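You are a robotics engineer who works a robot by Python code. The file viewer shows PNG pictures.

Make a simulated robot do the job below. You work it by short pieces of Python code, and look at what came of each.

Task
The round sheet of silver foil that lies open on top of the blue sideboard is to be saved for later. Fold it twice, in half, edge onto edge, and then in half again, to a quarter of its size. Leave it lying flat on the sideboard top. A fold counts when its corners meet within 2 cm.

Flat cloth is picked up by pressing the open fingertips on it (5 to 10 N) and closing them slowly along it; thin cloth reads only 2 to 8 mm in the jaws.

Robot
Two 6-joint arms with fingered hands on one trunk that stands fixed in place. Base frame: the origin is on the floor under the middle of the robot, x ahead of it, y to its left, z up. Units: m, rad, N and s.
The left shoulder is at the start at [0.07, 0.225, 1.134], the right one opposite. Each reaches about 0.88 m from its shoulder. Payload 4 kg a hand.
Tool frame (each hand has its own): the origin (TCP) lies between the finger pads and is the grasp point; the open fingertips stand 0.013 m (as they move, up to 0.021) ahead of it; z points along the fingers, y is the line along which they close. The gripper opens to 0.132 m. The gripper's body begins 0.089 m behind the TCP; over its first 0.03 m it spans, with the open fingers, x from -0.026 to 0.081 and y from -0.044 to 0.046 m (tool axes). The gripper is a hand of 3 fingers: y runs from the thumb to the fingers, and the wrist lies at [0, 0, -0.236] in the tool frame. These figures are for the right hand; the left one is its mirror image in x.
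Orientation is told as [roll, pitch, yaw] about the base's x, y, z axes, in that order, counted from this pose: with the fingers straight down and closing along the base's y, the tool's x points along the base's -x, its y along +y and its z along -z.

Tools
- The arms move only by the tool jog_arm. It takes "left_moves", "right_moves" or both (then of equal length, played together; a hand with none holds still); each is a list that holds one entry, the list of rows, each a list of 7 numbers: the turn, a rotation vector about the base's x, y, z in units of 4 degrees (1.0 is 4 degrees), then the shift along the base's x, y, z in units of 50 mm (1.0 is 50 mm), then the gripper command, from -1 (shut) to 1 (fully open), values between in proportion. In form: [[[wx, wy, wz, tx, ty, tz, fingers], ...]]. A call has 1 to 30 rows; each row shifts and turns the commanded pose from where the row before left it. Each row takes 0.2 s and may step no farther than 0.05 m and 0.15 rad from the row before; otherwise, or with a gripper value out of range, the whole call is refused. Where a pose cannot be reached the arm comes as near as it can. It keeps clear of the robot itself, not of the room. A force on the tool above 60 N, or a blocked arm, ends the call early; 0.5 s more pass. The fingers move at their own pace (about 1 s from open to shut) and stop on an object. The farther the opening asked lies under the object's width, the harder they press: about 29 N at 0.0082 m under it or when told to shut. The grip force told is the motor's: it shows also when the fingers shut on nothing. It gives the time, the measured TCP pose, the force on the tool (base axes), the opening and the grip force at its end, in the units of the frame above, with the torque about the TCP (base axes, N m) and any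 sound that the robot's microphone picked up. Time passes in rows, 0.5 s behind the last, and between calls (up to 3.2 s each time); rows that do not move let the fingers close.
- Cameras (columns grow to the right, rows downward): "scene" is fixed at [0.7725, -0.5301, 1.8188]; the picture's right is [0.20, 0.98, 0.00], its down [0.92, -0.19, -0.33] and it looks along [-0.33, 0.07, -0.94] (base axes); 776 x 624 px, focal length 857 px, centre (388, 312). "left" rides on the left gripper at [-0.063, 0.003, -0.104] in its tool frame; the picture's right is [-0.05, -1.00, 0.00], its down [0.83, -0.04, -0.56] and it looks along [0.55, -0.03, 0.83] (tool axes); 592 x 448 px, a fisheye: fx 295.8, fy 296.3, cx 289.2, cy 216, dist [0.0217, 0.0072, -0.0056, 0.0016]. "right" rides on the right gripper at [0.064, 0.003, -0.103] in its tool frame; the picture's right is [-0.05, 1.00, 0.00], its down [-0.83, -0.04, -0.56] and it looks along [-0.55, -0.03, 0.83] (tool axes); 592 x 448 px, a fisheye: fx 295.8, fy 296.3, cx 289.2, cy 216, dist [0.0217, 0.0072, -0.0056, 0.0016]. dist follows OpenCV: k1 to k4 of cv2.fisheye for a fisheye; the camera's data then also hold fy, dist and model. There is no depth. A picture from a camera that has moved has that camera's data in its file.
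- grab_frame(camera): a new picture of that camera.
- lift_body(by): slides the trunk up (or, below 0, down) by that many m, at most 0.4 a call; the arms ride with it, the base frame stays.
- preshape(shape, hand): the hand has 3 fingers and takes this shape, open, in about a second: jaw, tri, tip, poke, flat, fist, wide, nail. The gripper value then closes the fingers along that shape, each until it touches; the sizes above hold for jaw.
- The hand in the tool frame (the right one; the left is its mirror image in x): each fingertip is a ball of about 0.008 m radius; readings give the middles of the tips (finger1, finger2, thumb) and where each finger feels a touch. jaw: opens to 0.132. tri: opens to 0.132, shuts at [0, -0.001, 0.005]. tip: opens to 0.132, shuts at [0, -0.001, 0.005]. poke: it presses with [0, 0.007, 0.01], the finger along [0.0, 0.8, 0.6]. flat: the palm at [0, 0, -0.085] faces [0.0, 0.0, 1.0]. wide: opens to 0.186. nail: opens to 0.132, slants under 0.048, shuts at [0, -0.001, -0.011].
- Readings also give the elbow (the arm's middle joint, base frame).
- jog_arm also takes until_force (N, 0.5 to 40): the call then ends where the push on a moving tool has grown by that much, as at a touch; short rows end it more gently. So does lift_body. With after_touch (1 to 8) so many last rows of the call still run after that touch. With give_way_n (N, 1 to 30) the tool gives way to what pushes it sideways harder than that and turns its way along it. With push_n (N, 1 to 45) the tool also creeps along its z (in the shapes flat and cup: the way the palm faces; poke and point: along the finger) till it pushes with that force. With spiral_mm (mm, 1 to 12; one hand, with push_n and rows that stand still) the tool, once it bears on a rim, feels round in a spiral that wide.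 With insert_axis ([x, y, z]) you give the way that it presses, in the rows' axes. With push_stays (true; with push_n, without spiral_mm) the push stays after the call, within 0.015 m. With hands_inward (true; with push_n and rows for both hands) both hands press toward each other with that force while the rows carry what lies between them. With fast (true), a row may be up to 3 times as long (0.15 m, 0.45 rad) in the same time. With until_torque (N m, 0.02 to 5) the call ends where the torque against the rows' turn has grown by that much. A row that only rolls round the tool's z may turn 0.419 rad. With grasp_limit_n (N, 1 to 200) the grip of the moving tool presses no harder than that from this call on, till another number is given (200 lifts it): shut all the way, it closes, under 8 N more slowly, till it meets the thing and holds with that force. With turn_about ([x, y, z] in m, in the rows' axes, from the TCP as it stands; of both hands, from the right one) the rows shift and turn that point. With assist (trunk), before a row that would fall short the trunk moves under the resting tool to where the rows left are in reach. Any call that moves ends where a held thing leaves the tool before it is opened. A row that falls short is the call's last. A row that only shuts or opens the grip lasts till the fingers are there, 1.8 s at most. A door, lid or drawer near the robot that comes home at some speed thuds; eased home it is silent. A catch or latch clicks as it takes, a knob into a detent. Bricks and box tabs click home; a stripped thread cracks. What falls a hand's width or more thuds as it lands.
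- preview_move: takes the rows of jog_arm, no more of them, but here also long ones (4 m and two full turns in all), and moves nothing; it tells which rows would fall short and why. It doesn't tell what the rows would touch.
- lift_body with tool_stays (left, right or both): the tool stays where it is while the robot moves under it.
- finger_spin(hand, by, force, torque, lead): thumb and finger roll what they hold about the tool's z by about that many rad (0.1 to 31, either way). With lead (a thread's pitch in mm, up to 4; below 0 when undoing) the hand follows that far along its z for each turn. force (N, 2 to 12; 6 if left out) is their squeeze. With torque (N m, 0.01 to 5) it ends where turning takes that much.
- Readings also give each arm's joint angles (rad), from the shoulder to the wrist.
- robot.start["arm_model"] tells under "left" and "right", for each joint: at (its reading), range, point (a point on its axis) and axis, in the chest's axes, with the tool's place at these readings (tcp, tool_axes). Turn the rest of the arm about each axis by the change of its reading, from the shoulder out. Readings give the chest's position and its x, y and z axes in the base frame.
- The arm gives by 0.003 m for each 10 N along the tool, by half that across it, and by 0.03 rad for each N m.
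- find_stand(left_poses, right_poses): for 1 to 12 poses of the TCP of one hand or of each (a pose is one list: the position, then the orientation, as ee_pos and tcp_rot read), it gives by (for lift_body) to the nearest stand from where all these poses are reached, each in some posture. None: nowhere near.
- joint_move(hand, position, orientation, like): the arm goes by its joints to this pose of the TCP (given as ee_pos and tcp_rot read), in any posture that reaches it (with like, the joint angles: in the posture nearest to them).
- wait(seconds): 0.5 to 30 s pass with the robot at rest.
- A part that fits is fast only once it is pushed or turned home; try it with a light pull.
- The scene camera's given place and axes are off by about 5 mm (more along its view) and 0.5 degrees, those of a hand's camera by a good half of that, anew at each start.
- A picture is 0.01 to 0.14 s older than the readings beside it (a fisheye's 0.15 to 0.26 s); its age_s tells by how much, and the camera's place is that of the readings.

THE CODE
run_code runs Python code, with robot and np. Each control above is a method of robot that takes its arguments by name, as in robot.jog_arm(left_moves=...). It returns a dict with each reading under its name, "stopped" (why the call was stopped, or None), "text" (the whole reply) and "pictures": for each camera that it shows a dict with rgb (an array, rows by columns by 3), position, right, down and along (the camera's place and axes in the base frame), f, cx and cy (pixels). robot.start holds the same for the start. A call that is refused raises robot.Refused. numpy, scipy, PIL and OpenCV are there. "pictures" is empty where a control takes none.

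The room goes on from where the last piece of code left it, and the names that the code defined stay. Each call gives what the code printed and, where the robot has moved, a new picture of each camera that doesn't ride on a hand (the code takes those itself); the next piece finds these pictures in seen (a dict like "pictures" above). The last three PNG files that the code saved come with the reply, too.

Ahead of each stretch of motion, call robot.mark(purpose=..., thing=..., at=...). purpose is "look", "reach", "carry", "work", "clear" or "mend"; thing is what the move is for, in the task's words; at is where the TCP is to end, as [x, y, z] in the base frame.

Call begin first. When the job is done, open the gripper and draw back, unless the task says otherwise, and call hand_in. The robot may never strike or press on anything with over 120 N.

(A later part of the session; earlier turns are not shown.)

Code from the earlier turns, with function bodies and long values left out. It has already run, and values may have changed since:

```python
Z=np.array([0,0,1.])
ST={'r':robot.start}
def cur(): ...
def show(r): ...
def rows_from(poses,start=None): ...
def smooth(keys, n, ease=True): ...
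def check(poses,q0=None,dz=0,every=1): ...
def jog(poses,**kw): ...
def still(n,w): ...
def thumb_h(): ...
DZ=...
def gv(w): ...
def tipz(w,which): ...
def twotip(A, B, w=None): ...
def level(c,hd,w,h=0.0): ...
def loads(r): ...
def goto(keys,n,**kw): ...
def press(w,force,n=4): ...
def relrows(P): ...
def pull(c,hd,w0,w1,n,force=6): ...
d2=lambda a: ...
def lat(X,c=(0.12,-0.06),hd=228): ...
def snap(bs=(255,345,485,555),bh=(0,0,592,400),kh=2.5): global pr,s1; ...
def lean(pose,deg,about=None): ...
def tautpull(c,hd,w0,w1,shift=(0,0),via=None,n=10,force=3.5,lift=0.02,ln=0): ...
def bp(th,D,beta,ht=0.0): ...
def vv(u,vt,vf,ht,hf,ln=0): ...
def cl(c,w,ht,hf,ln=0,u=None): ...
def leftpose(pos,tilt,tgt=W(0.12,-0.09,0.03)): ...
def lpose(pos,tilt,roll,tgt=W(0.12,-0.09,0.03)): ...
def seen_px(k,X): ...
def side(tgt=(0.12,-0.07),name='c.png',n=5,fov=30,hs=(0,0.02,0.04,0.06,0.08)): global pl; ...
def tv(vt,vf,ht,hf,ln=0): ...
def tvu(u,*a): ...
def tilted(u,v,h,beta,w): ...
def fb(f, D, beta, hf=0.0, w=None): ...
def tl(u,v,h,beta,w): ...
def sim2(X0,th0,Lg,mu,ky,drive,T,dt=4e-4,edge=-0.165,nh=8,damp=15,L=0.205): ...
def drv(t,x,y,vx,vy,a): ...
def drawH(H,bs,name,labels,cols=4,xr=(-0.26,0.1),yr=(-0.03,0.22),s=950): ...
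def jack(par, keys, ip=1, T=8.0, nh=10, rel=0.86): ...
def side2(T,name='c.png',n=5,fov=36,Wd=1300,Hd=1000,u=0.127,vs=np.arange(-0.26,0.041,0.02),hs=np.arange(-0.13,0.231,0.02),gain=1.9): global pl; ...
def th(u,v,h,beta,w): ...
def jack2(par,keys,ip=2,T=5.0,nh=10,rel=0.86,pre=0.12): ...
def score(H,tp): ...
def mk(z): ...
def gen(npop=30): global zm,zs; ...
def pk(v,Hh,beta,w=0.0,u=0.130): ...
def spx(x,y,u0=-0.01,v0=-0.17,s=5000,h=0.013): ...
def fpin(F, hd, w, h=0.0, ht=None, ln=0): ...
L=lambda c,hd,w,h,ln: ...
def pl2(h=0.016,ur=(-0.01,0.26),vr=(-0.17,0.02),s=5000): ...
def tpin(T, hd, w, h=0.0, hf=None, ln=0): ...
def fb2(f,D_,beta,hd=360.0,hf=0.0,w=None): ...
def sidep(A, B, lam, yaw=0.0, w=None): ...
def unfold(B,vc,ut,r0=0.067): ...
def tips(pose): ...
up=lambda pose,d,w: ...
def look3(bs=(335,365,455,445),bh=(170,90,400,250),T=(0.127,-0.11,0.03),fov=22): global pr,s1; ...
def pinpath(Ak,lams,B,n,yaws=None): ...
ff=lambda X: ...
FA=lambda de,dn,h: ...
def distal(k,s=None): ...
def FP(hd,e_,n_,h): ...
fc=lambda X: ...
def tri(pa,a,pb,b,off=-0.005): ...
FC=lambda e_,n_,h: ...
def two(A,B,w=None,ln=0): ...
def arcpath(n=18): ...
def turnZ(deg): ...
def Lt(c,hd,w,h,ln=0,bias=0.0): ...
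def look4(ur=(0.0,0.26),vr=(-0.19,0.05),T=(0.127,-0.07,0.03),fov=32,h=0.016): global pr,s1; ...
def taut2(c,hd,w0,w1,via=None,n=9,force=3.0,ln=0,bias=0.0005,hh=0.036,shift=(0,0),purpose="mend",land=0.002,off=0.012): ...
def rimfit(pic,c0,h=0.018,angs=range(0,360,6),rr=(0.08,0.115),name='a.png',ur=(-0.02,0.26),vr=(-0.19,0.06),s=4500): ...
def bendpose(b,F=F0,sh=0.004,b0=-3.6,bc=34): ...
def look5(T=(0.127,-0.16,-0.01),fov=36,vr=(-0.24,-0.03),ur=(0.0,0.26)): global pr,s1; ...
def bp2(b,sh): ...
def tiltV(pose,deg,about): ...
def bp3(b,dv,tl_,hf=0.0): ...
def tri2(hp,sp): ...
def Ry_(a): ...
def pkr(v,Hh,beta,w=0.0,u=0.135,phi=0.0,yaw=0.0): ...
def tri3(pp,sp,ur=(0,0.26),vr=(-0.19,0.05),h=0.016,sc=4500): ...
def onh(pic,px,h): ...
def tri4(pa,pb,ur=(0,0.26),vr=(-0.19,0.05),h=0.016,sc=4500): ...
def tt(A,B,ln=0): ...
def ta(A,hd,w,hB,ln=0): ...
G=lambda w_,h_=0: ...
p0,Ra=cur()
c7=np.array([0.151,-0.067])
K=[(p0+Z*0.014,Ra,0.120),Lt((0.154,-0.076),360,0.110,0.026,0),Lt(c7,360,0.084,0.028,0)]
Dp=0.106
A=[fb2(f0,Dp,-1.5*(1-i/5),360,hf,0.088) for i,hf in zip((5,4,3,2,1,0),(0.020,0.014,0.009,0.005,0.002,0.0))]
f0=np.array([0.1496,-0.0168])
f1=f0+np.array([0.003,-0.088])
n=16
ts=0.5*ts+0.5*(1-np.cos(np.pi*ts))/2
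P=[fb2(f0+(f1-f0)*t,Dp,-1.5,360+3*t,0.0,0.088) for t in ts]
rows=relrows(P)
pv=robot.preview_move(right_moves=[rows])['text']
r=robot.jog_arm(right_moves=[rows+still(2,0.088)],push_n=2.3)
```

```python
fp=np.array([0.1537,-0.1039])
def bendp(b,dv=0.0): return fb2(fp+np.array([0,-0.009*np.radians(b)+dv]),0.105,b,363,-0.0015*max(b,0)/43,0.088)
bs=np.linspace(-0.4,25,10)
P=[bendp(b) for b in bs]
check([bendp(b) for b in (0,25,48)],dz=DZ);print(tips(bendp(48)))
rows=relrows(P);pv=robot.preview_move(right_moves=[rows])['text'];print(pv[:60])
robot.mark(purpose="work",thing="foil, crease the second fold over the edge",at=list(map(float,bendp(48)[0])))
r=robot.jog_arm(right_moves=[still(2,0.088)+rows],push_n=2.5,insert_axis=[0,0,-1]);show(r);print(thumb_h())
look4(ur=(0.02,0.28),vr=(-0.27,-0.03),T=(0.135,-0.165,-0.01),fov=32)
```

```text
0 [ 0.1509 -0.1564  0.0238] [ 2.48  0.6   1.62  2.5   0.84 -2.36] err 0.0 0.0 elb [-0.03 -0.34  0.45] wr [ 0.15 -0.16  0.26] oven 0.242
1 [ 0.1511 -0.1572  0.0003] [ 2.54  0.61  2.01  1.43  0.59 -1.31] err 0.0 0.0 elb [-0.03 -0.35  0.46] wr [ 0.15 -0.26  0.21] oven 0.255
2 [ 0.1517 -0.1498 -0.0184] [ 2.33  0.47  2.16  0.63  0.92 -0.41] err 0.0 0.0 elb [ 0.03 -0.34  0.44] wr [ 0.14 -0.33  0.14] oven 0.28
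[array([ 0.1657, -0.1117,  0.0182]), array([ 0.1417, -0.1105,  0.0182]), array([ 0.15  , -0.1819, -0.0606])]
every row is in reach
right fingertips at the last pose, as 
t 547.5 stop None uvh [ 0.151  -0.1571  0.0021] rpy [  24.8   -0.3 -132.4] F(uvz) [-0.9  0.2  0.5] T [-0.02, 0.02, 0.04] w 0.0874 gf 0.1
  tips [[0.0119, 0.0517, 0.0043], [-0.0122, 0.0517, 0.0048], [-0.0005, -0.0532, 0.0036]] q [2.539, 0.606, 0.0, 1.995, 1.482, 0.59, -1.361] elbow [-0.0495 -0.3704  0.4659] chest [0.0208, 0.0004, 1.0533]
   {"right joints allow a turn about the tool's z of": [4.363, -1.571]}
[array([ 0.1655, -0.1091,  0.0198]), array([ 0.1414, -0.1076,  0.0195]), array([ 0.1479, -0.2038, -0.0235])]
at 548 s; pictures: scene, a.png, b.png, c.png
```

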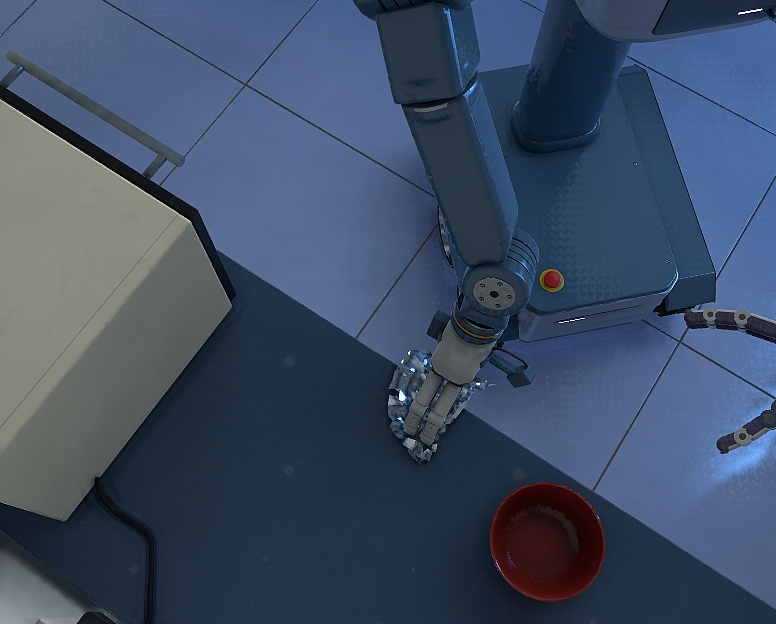

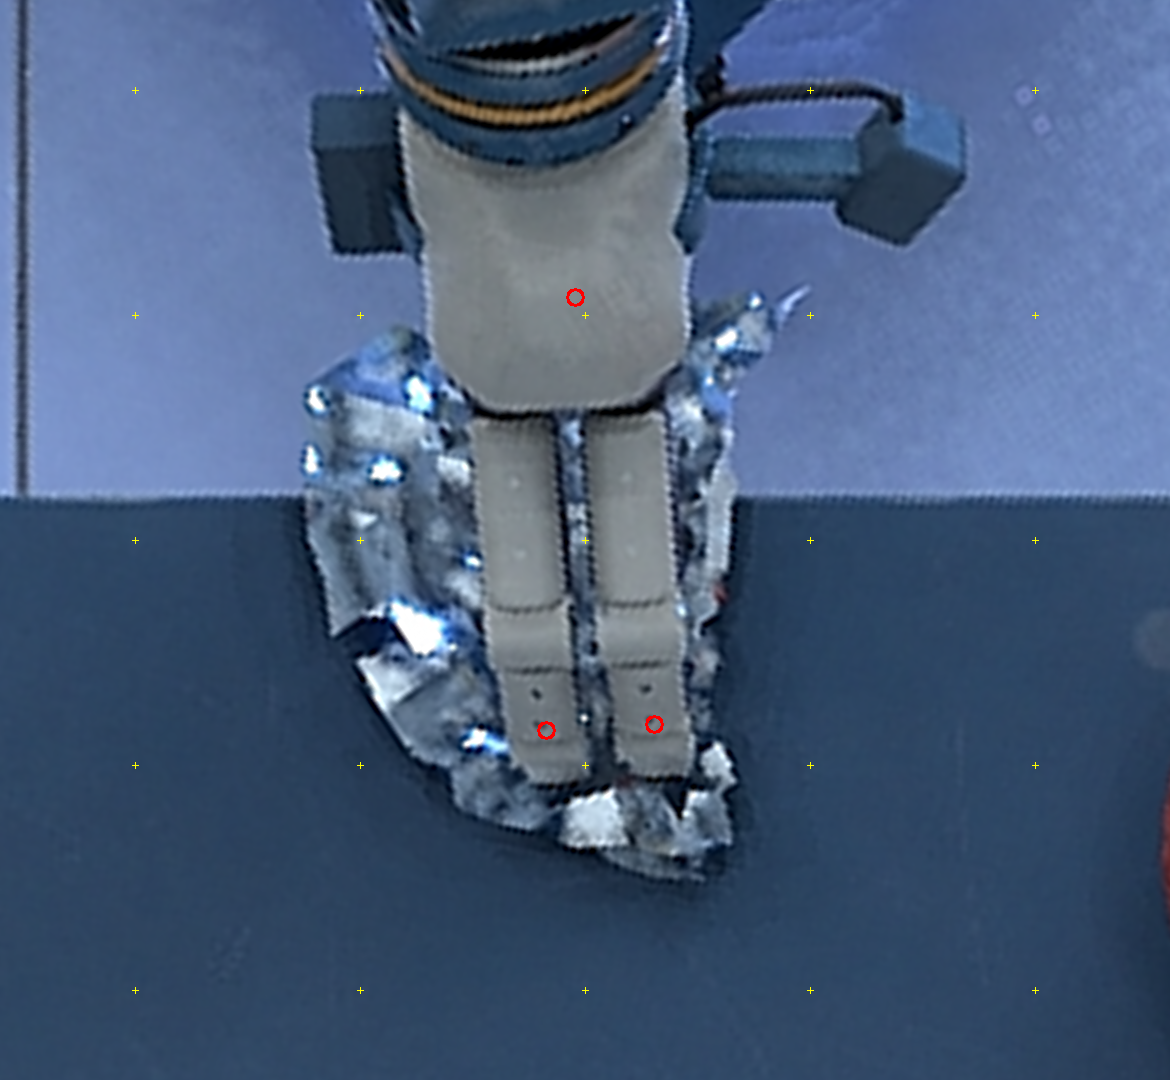

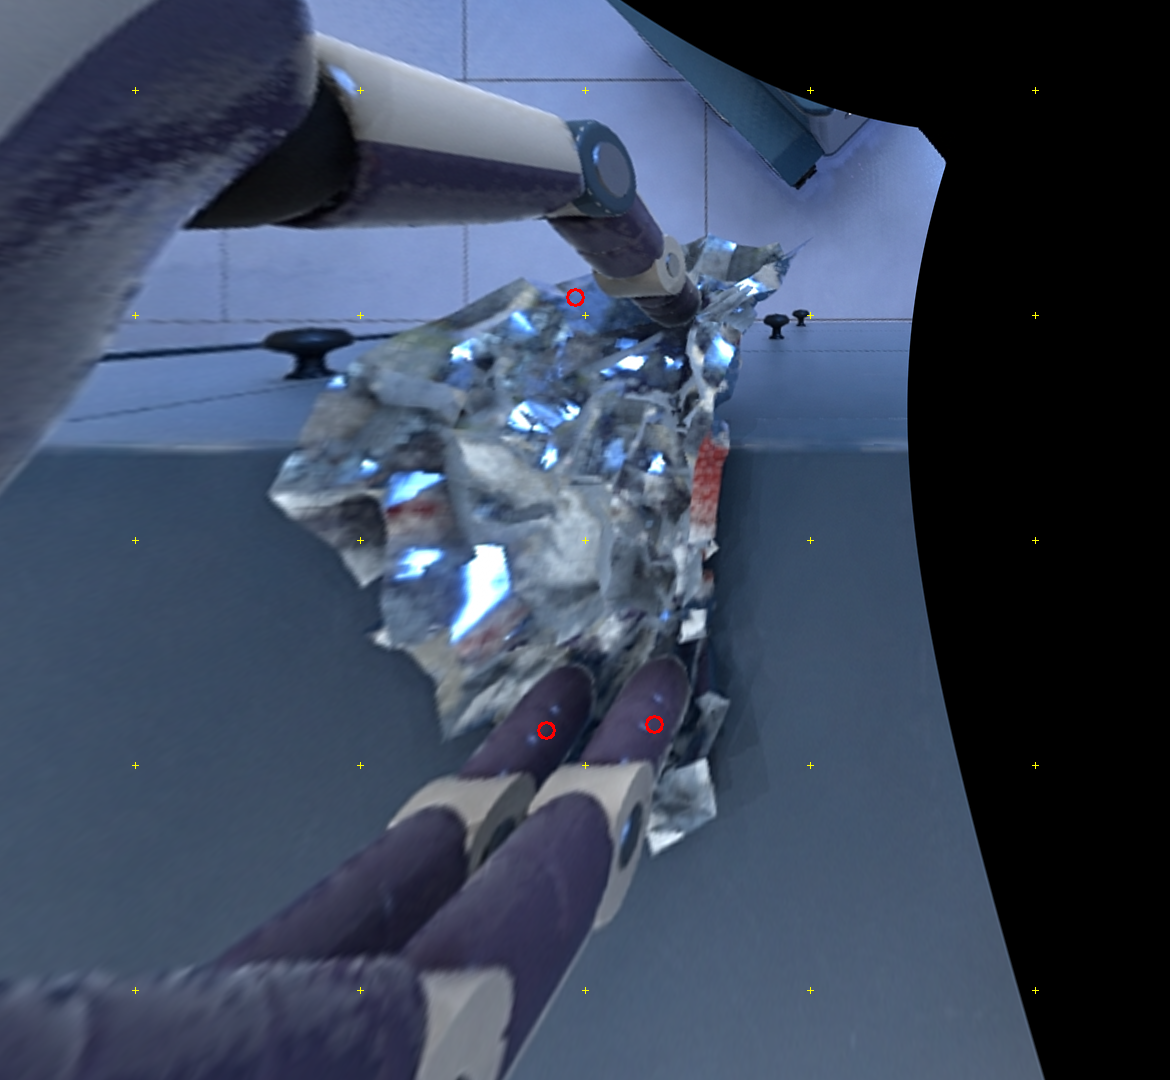

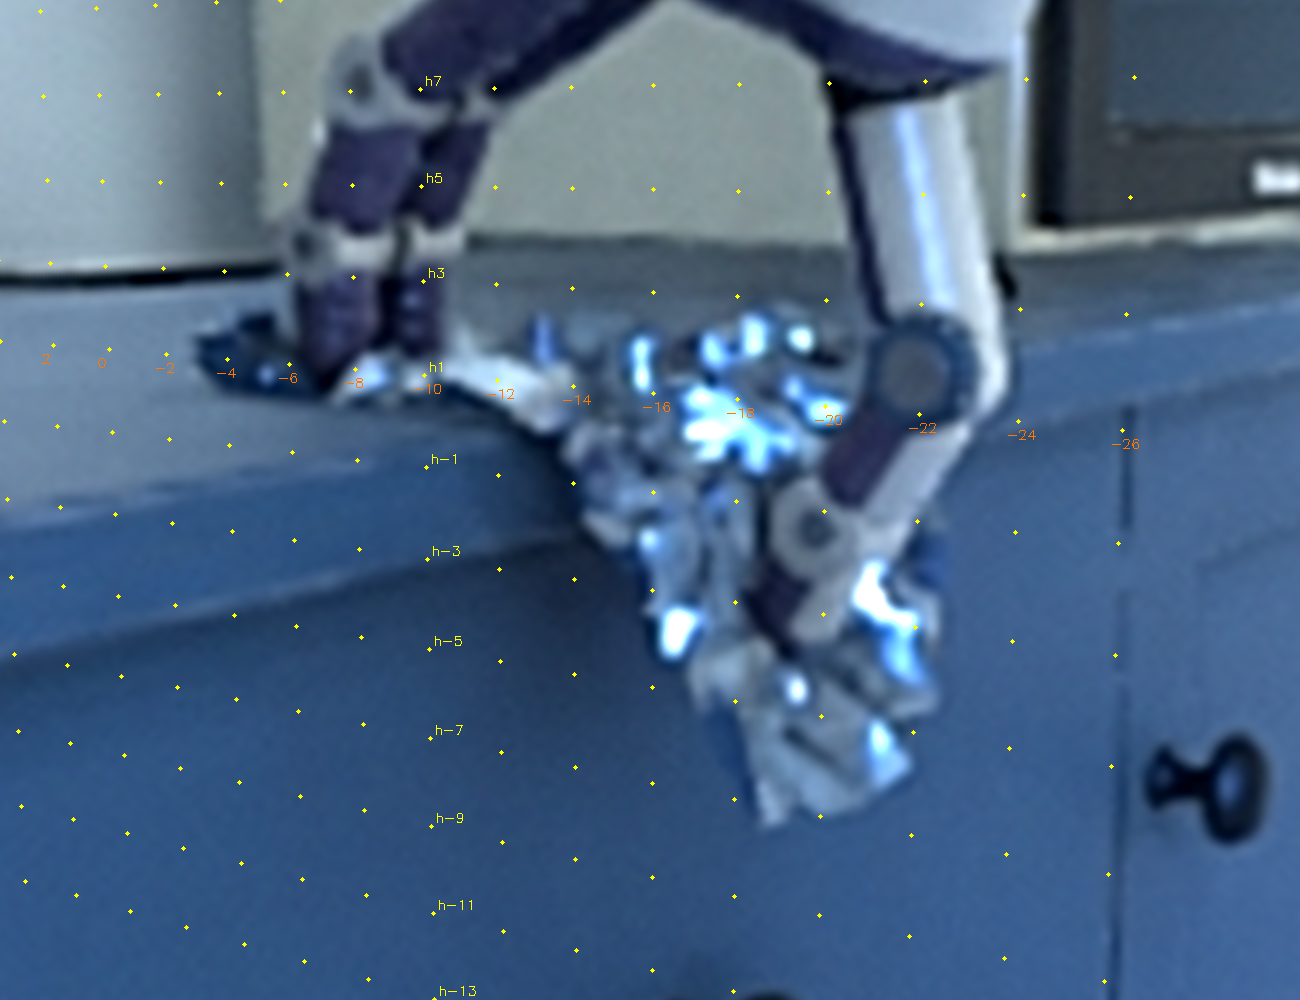

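```python
r=robot.jog_arm(right_moves=[still(5,0.088)],push_n=3.0,insert_axis=[0,0,-1]);show(r);print(thumb_h())
def bendq(b): return fb2(fp+np.array([0,-0.004]),0.105,b,363,-0.0020*(b-25)/23,0.088)
P=[bendq(b) for b in np.linspace(25,47,11)]
print(tips(P[-1]))
rows=relrows(P)
r=robot.jog_arm(right_moves=[rows+still(2,0.088)],push_n=3.0,insert_axis=[0,0,-1]);show(r);print(thumb_h())
look5(T=(0.135,-0.165,-0.02),fov=32)
```

```text
t 548.7 stop None uvh [ 0.1513 -0.1578  0.0003] rpy [  25.2   -0.1 -132.2] F(uvz) [ 0.6 -0.1  2. ] T [-0.07, -0.07, 0.02] w 0.089 gf 0.1
  tips [[0.0117, 0.0536, 0.0046], [-0.0121, 0.0532, 0.0049], [-0.0005, -0.0532, 0.0036]] q [2.536, 0.609, 0.0, 1.997, 1.461, 0.586, -1.344] elbow [-0.0533 -0.3704  0.4667] chest [0.0205, 0.0005, 1.0534]
   {'left_mean force': [-0.04, -0.16, 0.14], 'right_mean force': [-0.16, 0.06, 1.57], "right joints allow a turn about the tool's z of": [4.363, -1.571]}
[array([ 0.1658, -0.1081,  0.0189]), array([ 0.142 , -0.107 ,  0.0185]), array([ 0.1481, -0.2044, -0.0256])]
[array([ 0.1657, -0.1082,  0.018 ]), array([ 0.1417, -0.1069,  0.018 ]), array([ 0.1499, -0.1798, -0.0596])]
t 551.5 stop None uvh [ 0.1518 -0.147  -0.0174] rpy [  47.1    0.1 -132.2] F(uvz) [ 1.1 -0.4  2.5] T [-0.08, -0.06, 0.02] w 0.0896 gf 0.1
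  tips [[0.0117, 0.0536, 0.0046], [-0.0121, 0.0532, 0.0049], [-0.0005, -0.0532, 0.0036]] q [2.353, 0.49, 0.0, 2.147, 0.658, 0.878, -0.466] elbow [ 0.0082 -0.3533  0.4436] chest [0.0203, 0.0003, 1.0534]
   {'left_mean force': [-0.21, 0.12, 0.13], 'right_mean force': [-0.24, 0.6, 2.57], "right joints allow a turn about the tool's z of": [3.491, -2.443]}
[array([ 0.1656, -0.1078,  0.0187]), array([ 0.1418, -0.1065,  0.0182]), array([ 0.1495, -0.1805, -0.0588])]
at 551 s; pictures: scene, a.png, b.png, c.png
```

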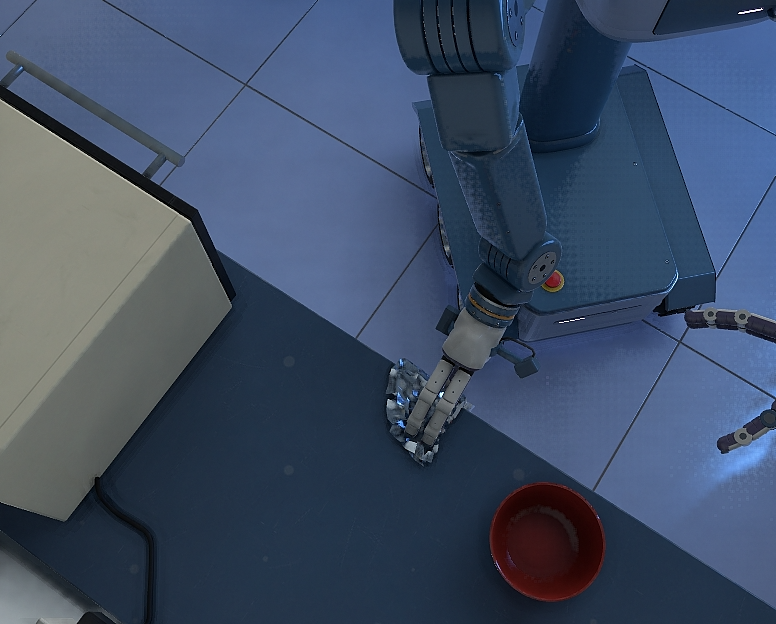

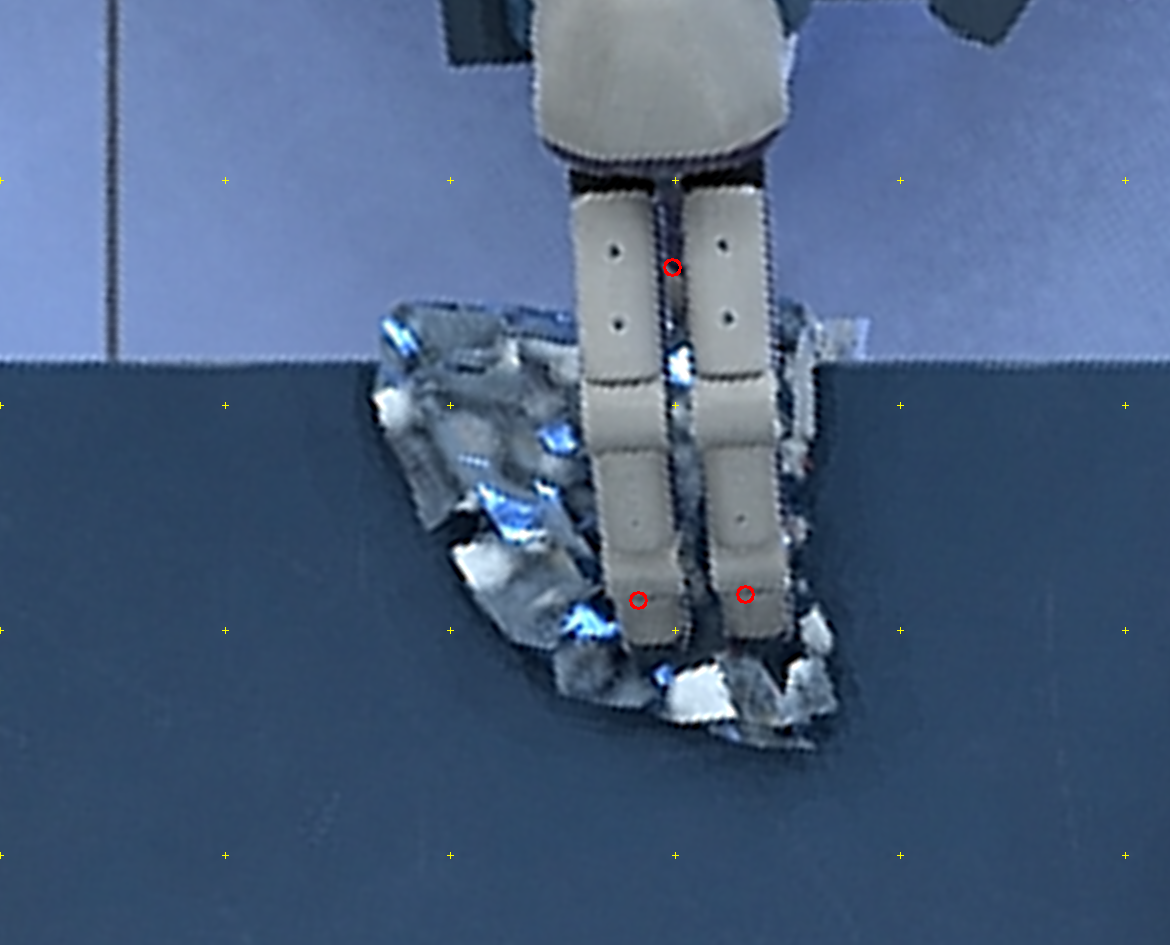

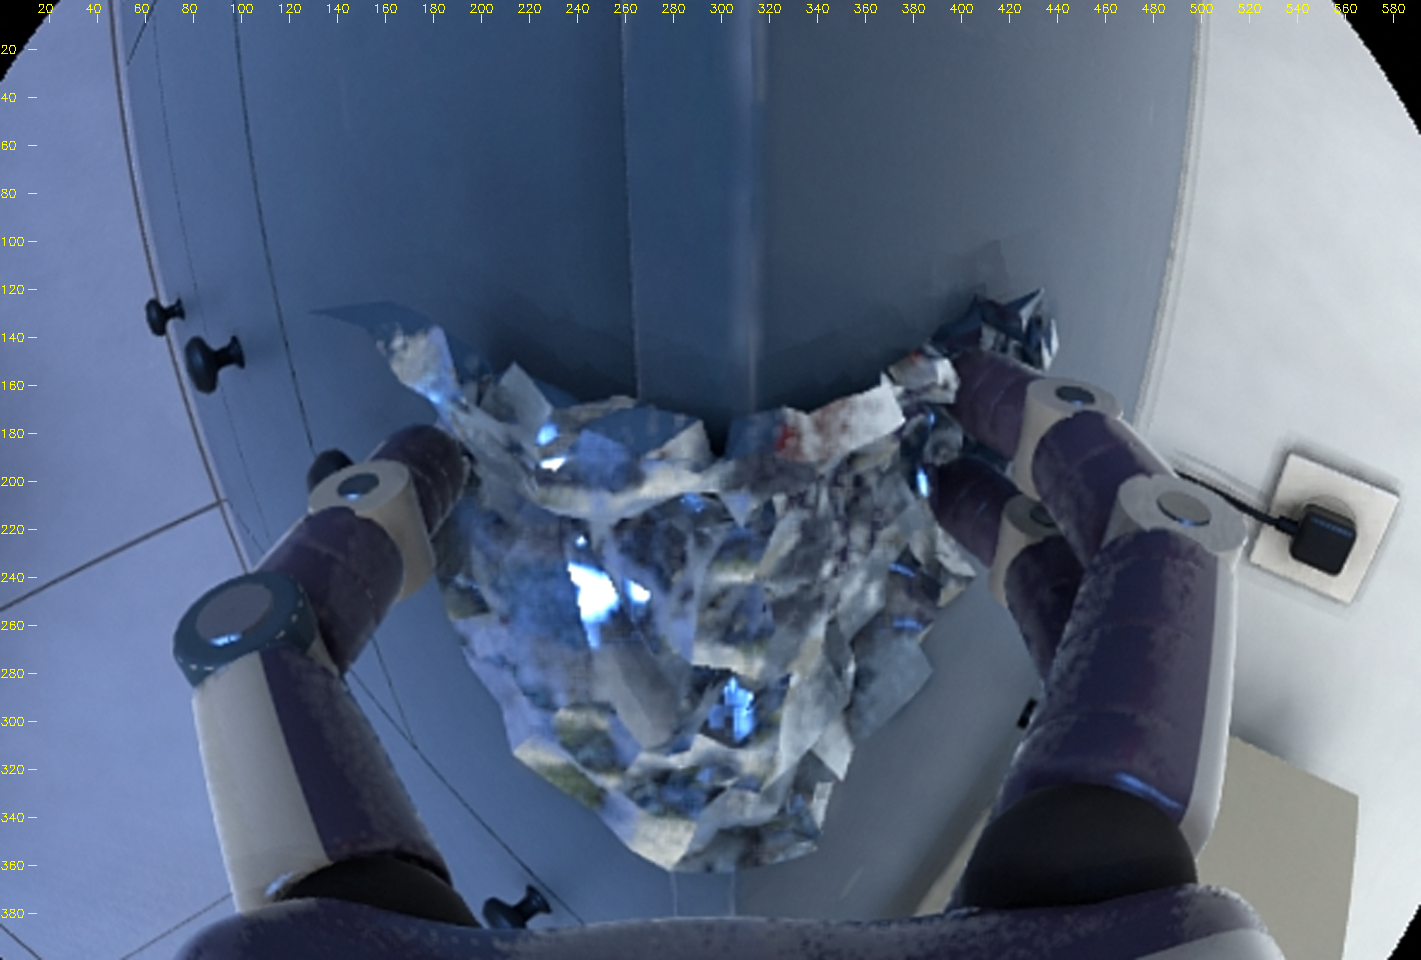

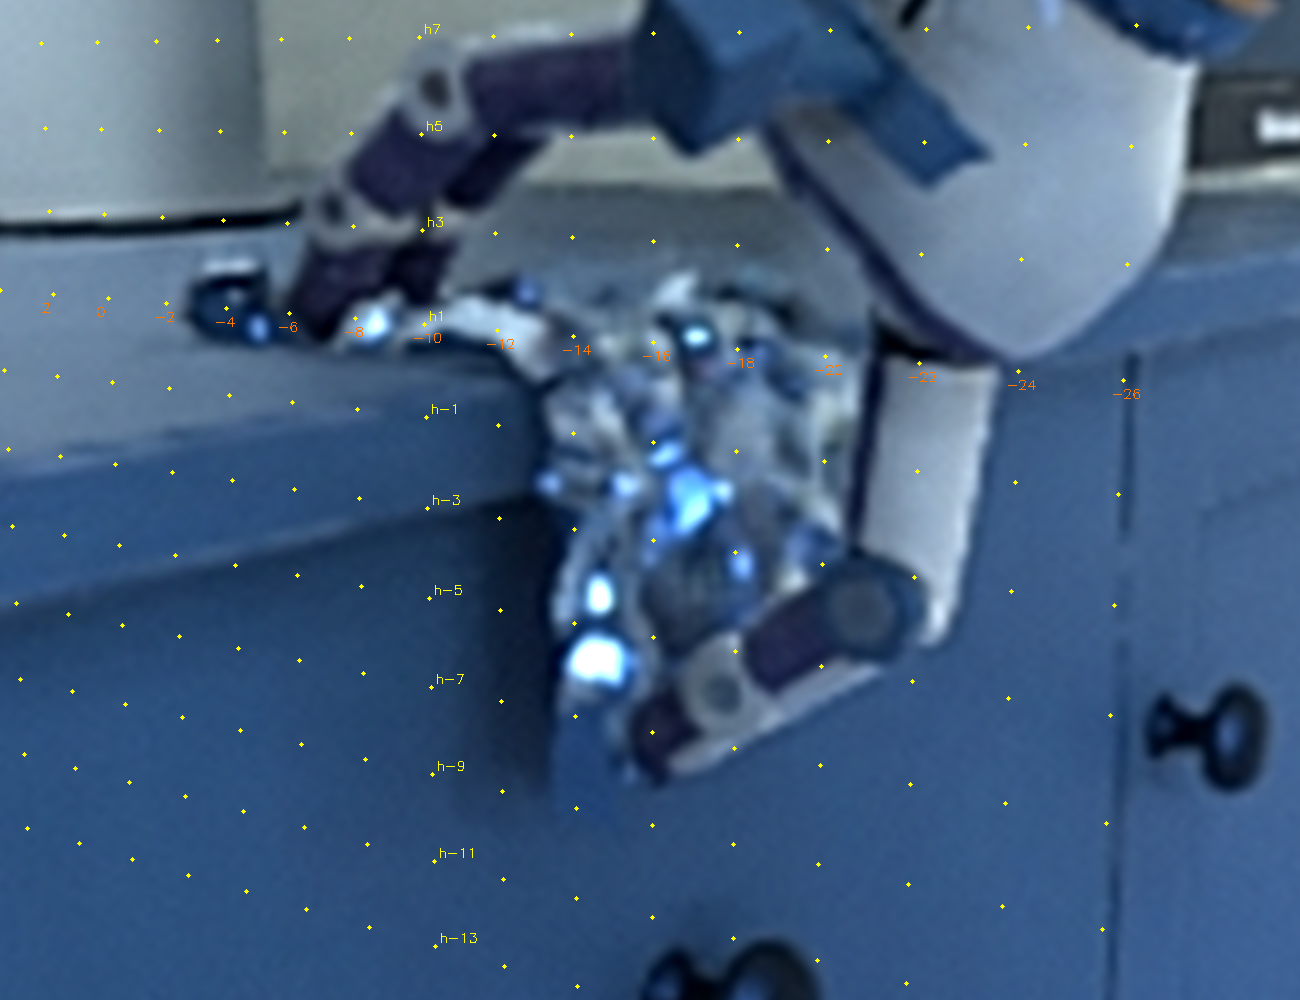

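```python
n=9
P=[fb2(fp+np.array([0,-0.004+0.010*t]),0.105,47-22*t,363,0.0012*t,0.088) for t in np.linspace(0,1,n+1)]
print(tips(P[-1]))
r=robot.jog_arm(right_moves=[relrows(P)+still(1,0.088)],push_n=2.0,insert_axis=[0,0,-1]);show(r);print(thumb_h())
look5(T=(0.135,-0.165,-0.02),fov=32)
```

```text
[array([ 0.1657, -0.0981,  0.0209]), array([ 0.1417, -0.0968,  0.0209]), array([ 0.1487, -0.1934, -0.0239])]
t 553.7 stop None uvh [ 0.1509 -0.1471  0.0008] rpy [  25.7   -0.3 -132.2] F(uvz) [-0.9 -0.3  5.3] T [-0.18, -0.2, -0.05] w 0.0838 gf 0.9
  tips [[0.0119, 0.0515, 0.0054], [-0.0119, 0.0511, 0.0054], [-0.0001, -0.049, 0.004]] q [2.519, 0.606, 0.0, 1.963, 1.471, 0.579, -1.367] elbow [-0.0465 -0.3663  0.4631] chest [0.0191, -0.0009, 1.0534]
   {"right joints allow a turn about the tool's z of": [4.363, -1.571]}
[array([ 0.1656, -0.0991,  0.0182]), array([ 0.1418, -0.0981,  0.0182]), array([ 0.1483, -0.1894, -0.0241])]
at 554 s; pictures: scene, a.png, b.png, c.png
```

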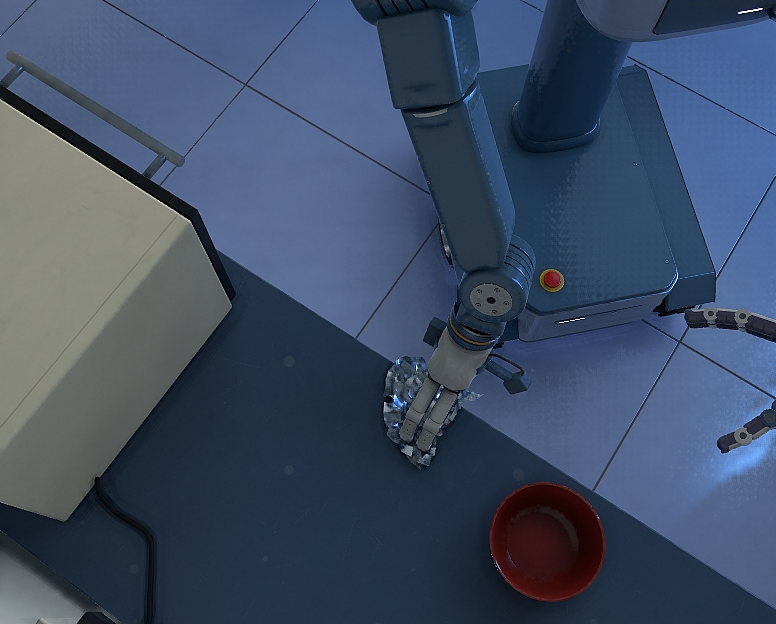

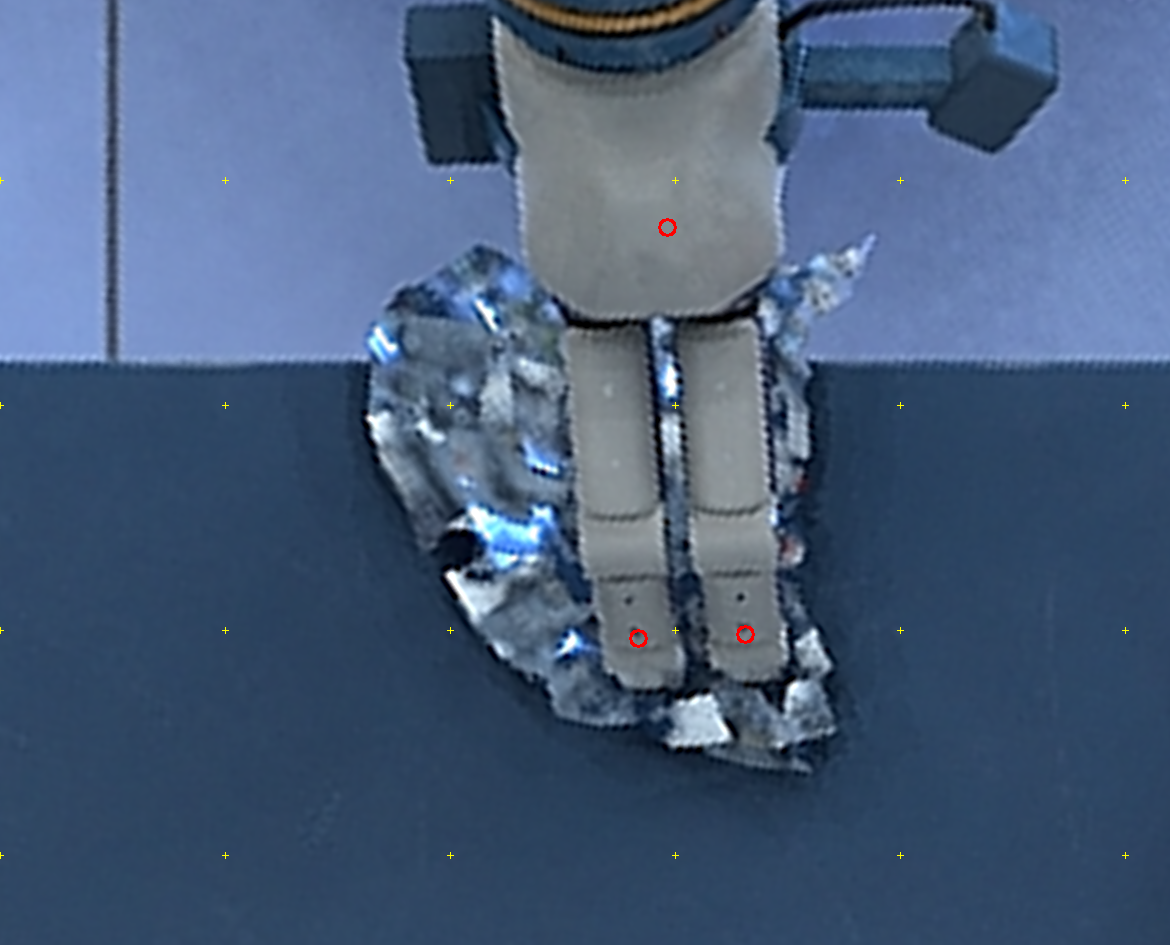

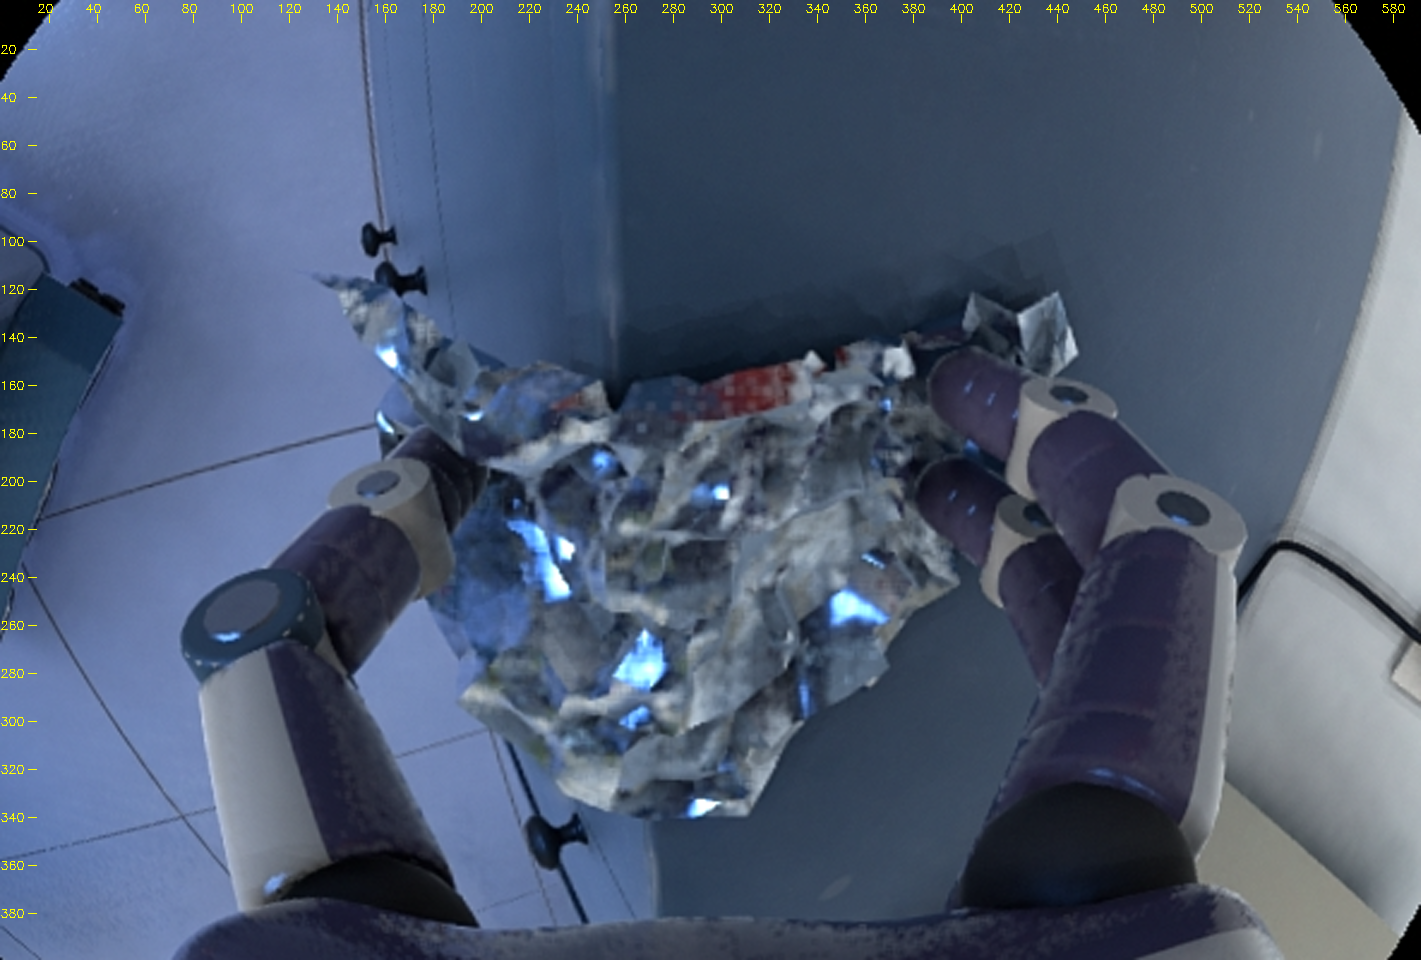

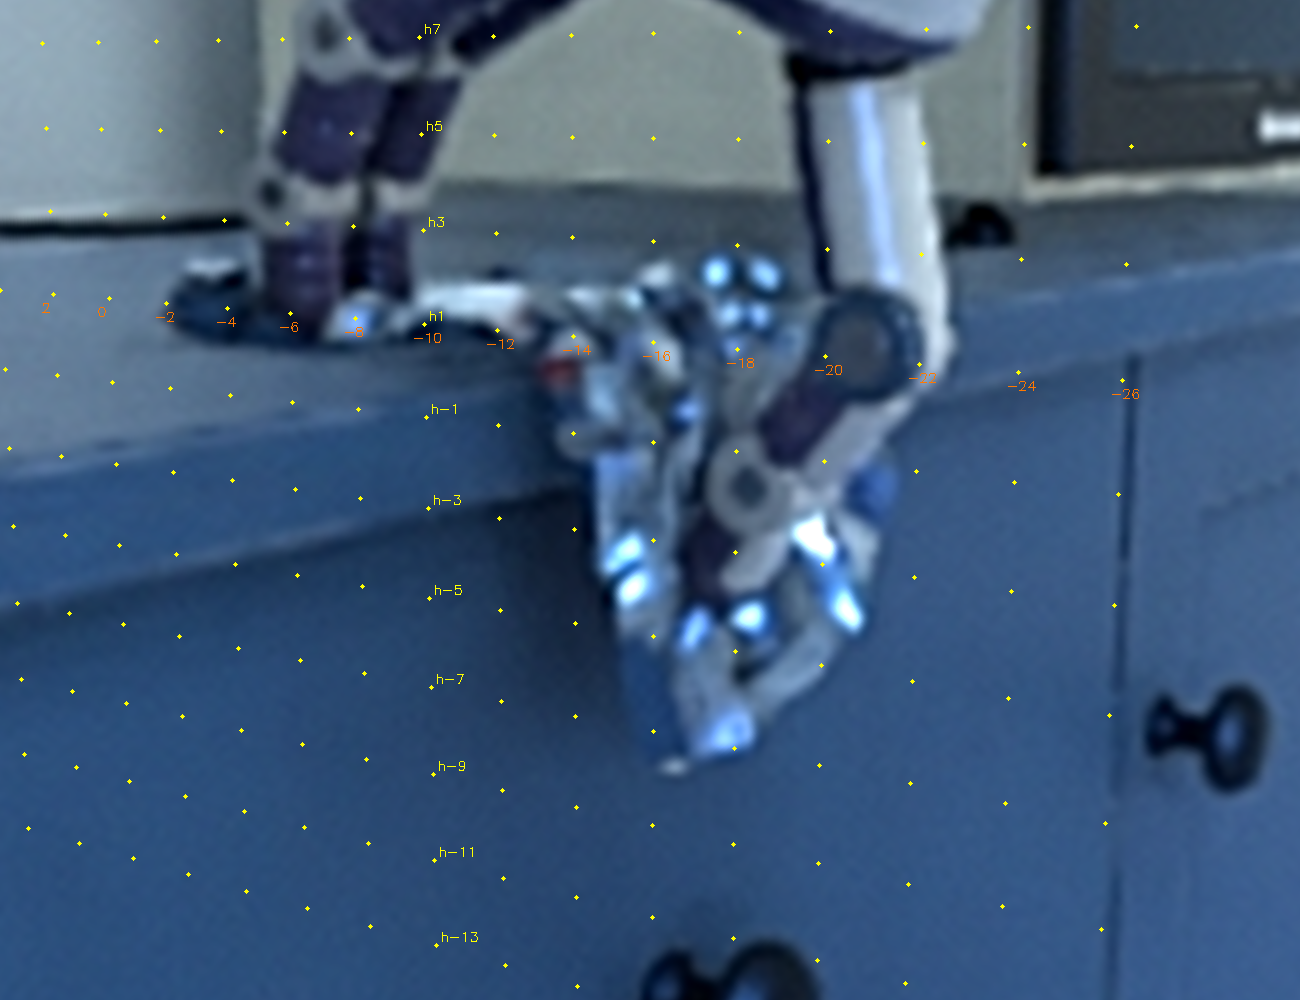

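```python
fq=np.array([0.1537,-0.0986])
P=[fb2(fq+np.array([0,0.002*t]),0.102,25.7-14*t,363,0.0022*t,0.088) for t in np.linspace(0,1,7)]
print(tips(P[-1]))
r=robot.jog_arm(right_moves=[relrows(P)+still(2,0.088)]);show(r);print(thumb_h())
look5(T=(0.135,-0.165,-0.02),fov=32)
```

```text
[array([ 0.1658, -0.0953,  0.0221]), array([ 0.1418, -0.094 ,  0.0221]), array([ 0.1484, -0.1983,  0.0006])]
t 555.4 stop None uvh [ 0.1519 -0.1475  0.0127] rpy [  11.4    0.  -132.3] F(uvz) [-1.1  0.3  4.3] T [-0.14, -0.18, 0.01] w 0.0887 gf 0.1
  tips [[0.012, 0.0531, 0.0042], [-0.0122, 0.0521, 0.0059], [-0.0001, -0.0536, 0.0042]] q [2.519, 0.613, 0.0, 1.766, 2.169, 0.667, -2.053] elbow [-0.0508 -0.3654  0.4635] chest [0.0196, -0.001, 1.0534]
   {'left_mean force': [0.05, -0.09, -0.1], 'right_mean force': [-0.16, -0.39, 4.16], "right joints allow a turn about the tool's z of": [5.061, -0.873]}
[array([ 0.1667, -0.0954,  0.0191]), array([ 0.1425, -0.0947,  0.0172]), array([ 0.149 , -0.1991, -0.002 ])]
at 556 s; pictures: scene, a.png, b.png, c.png
```

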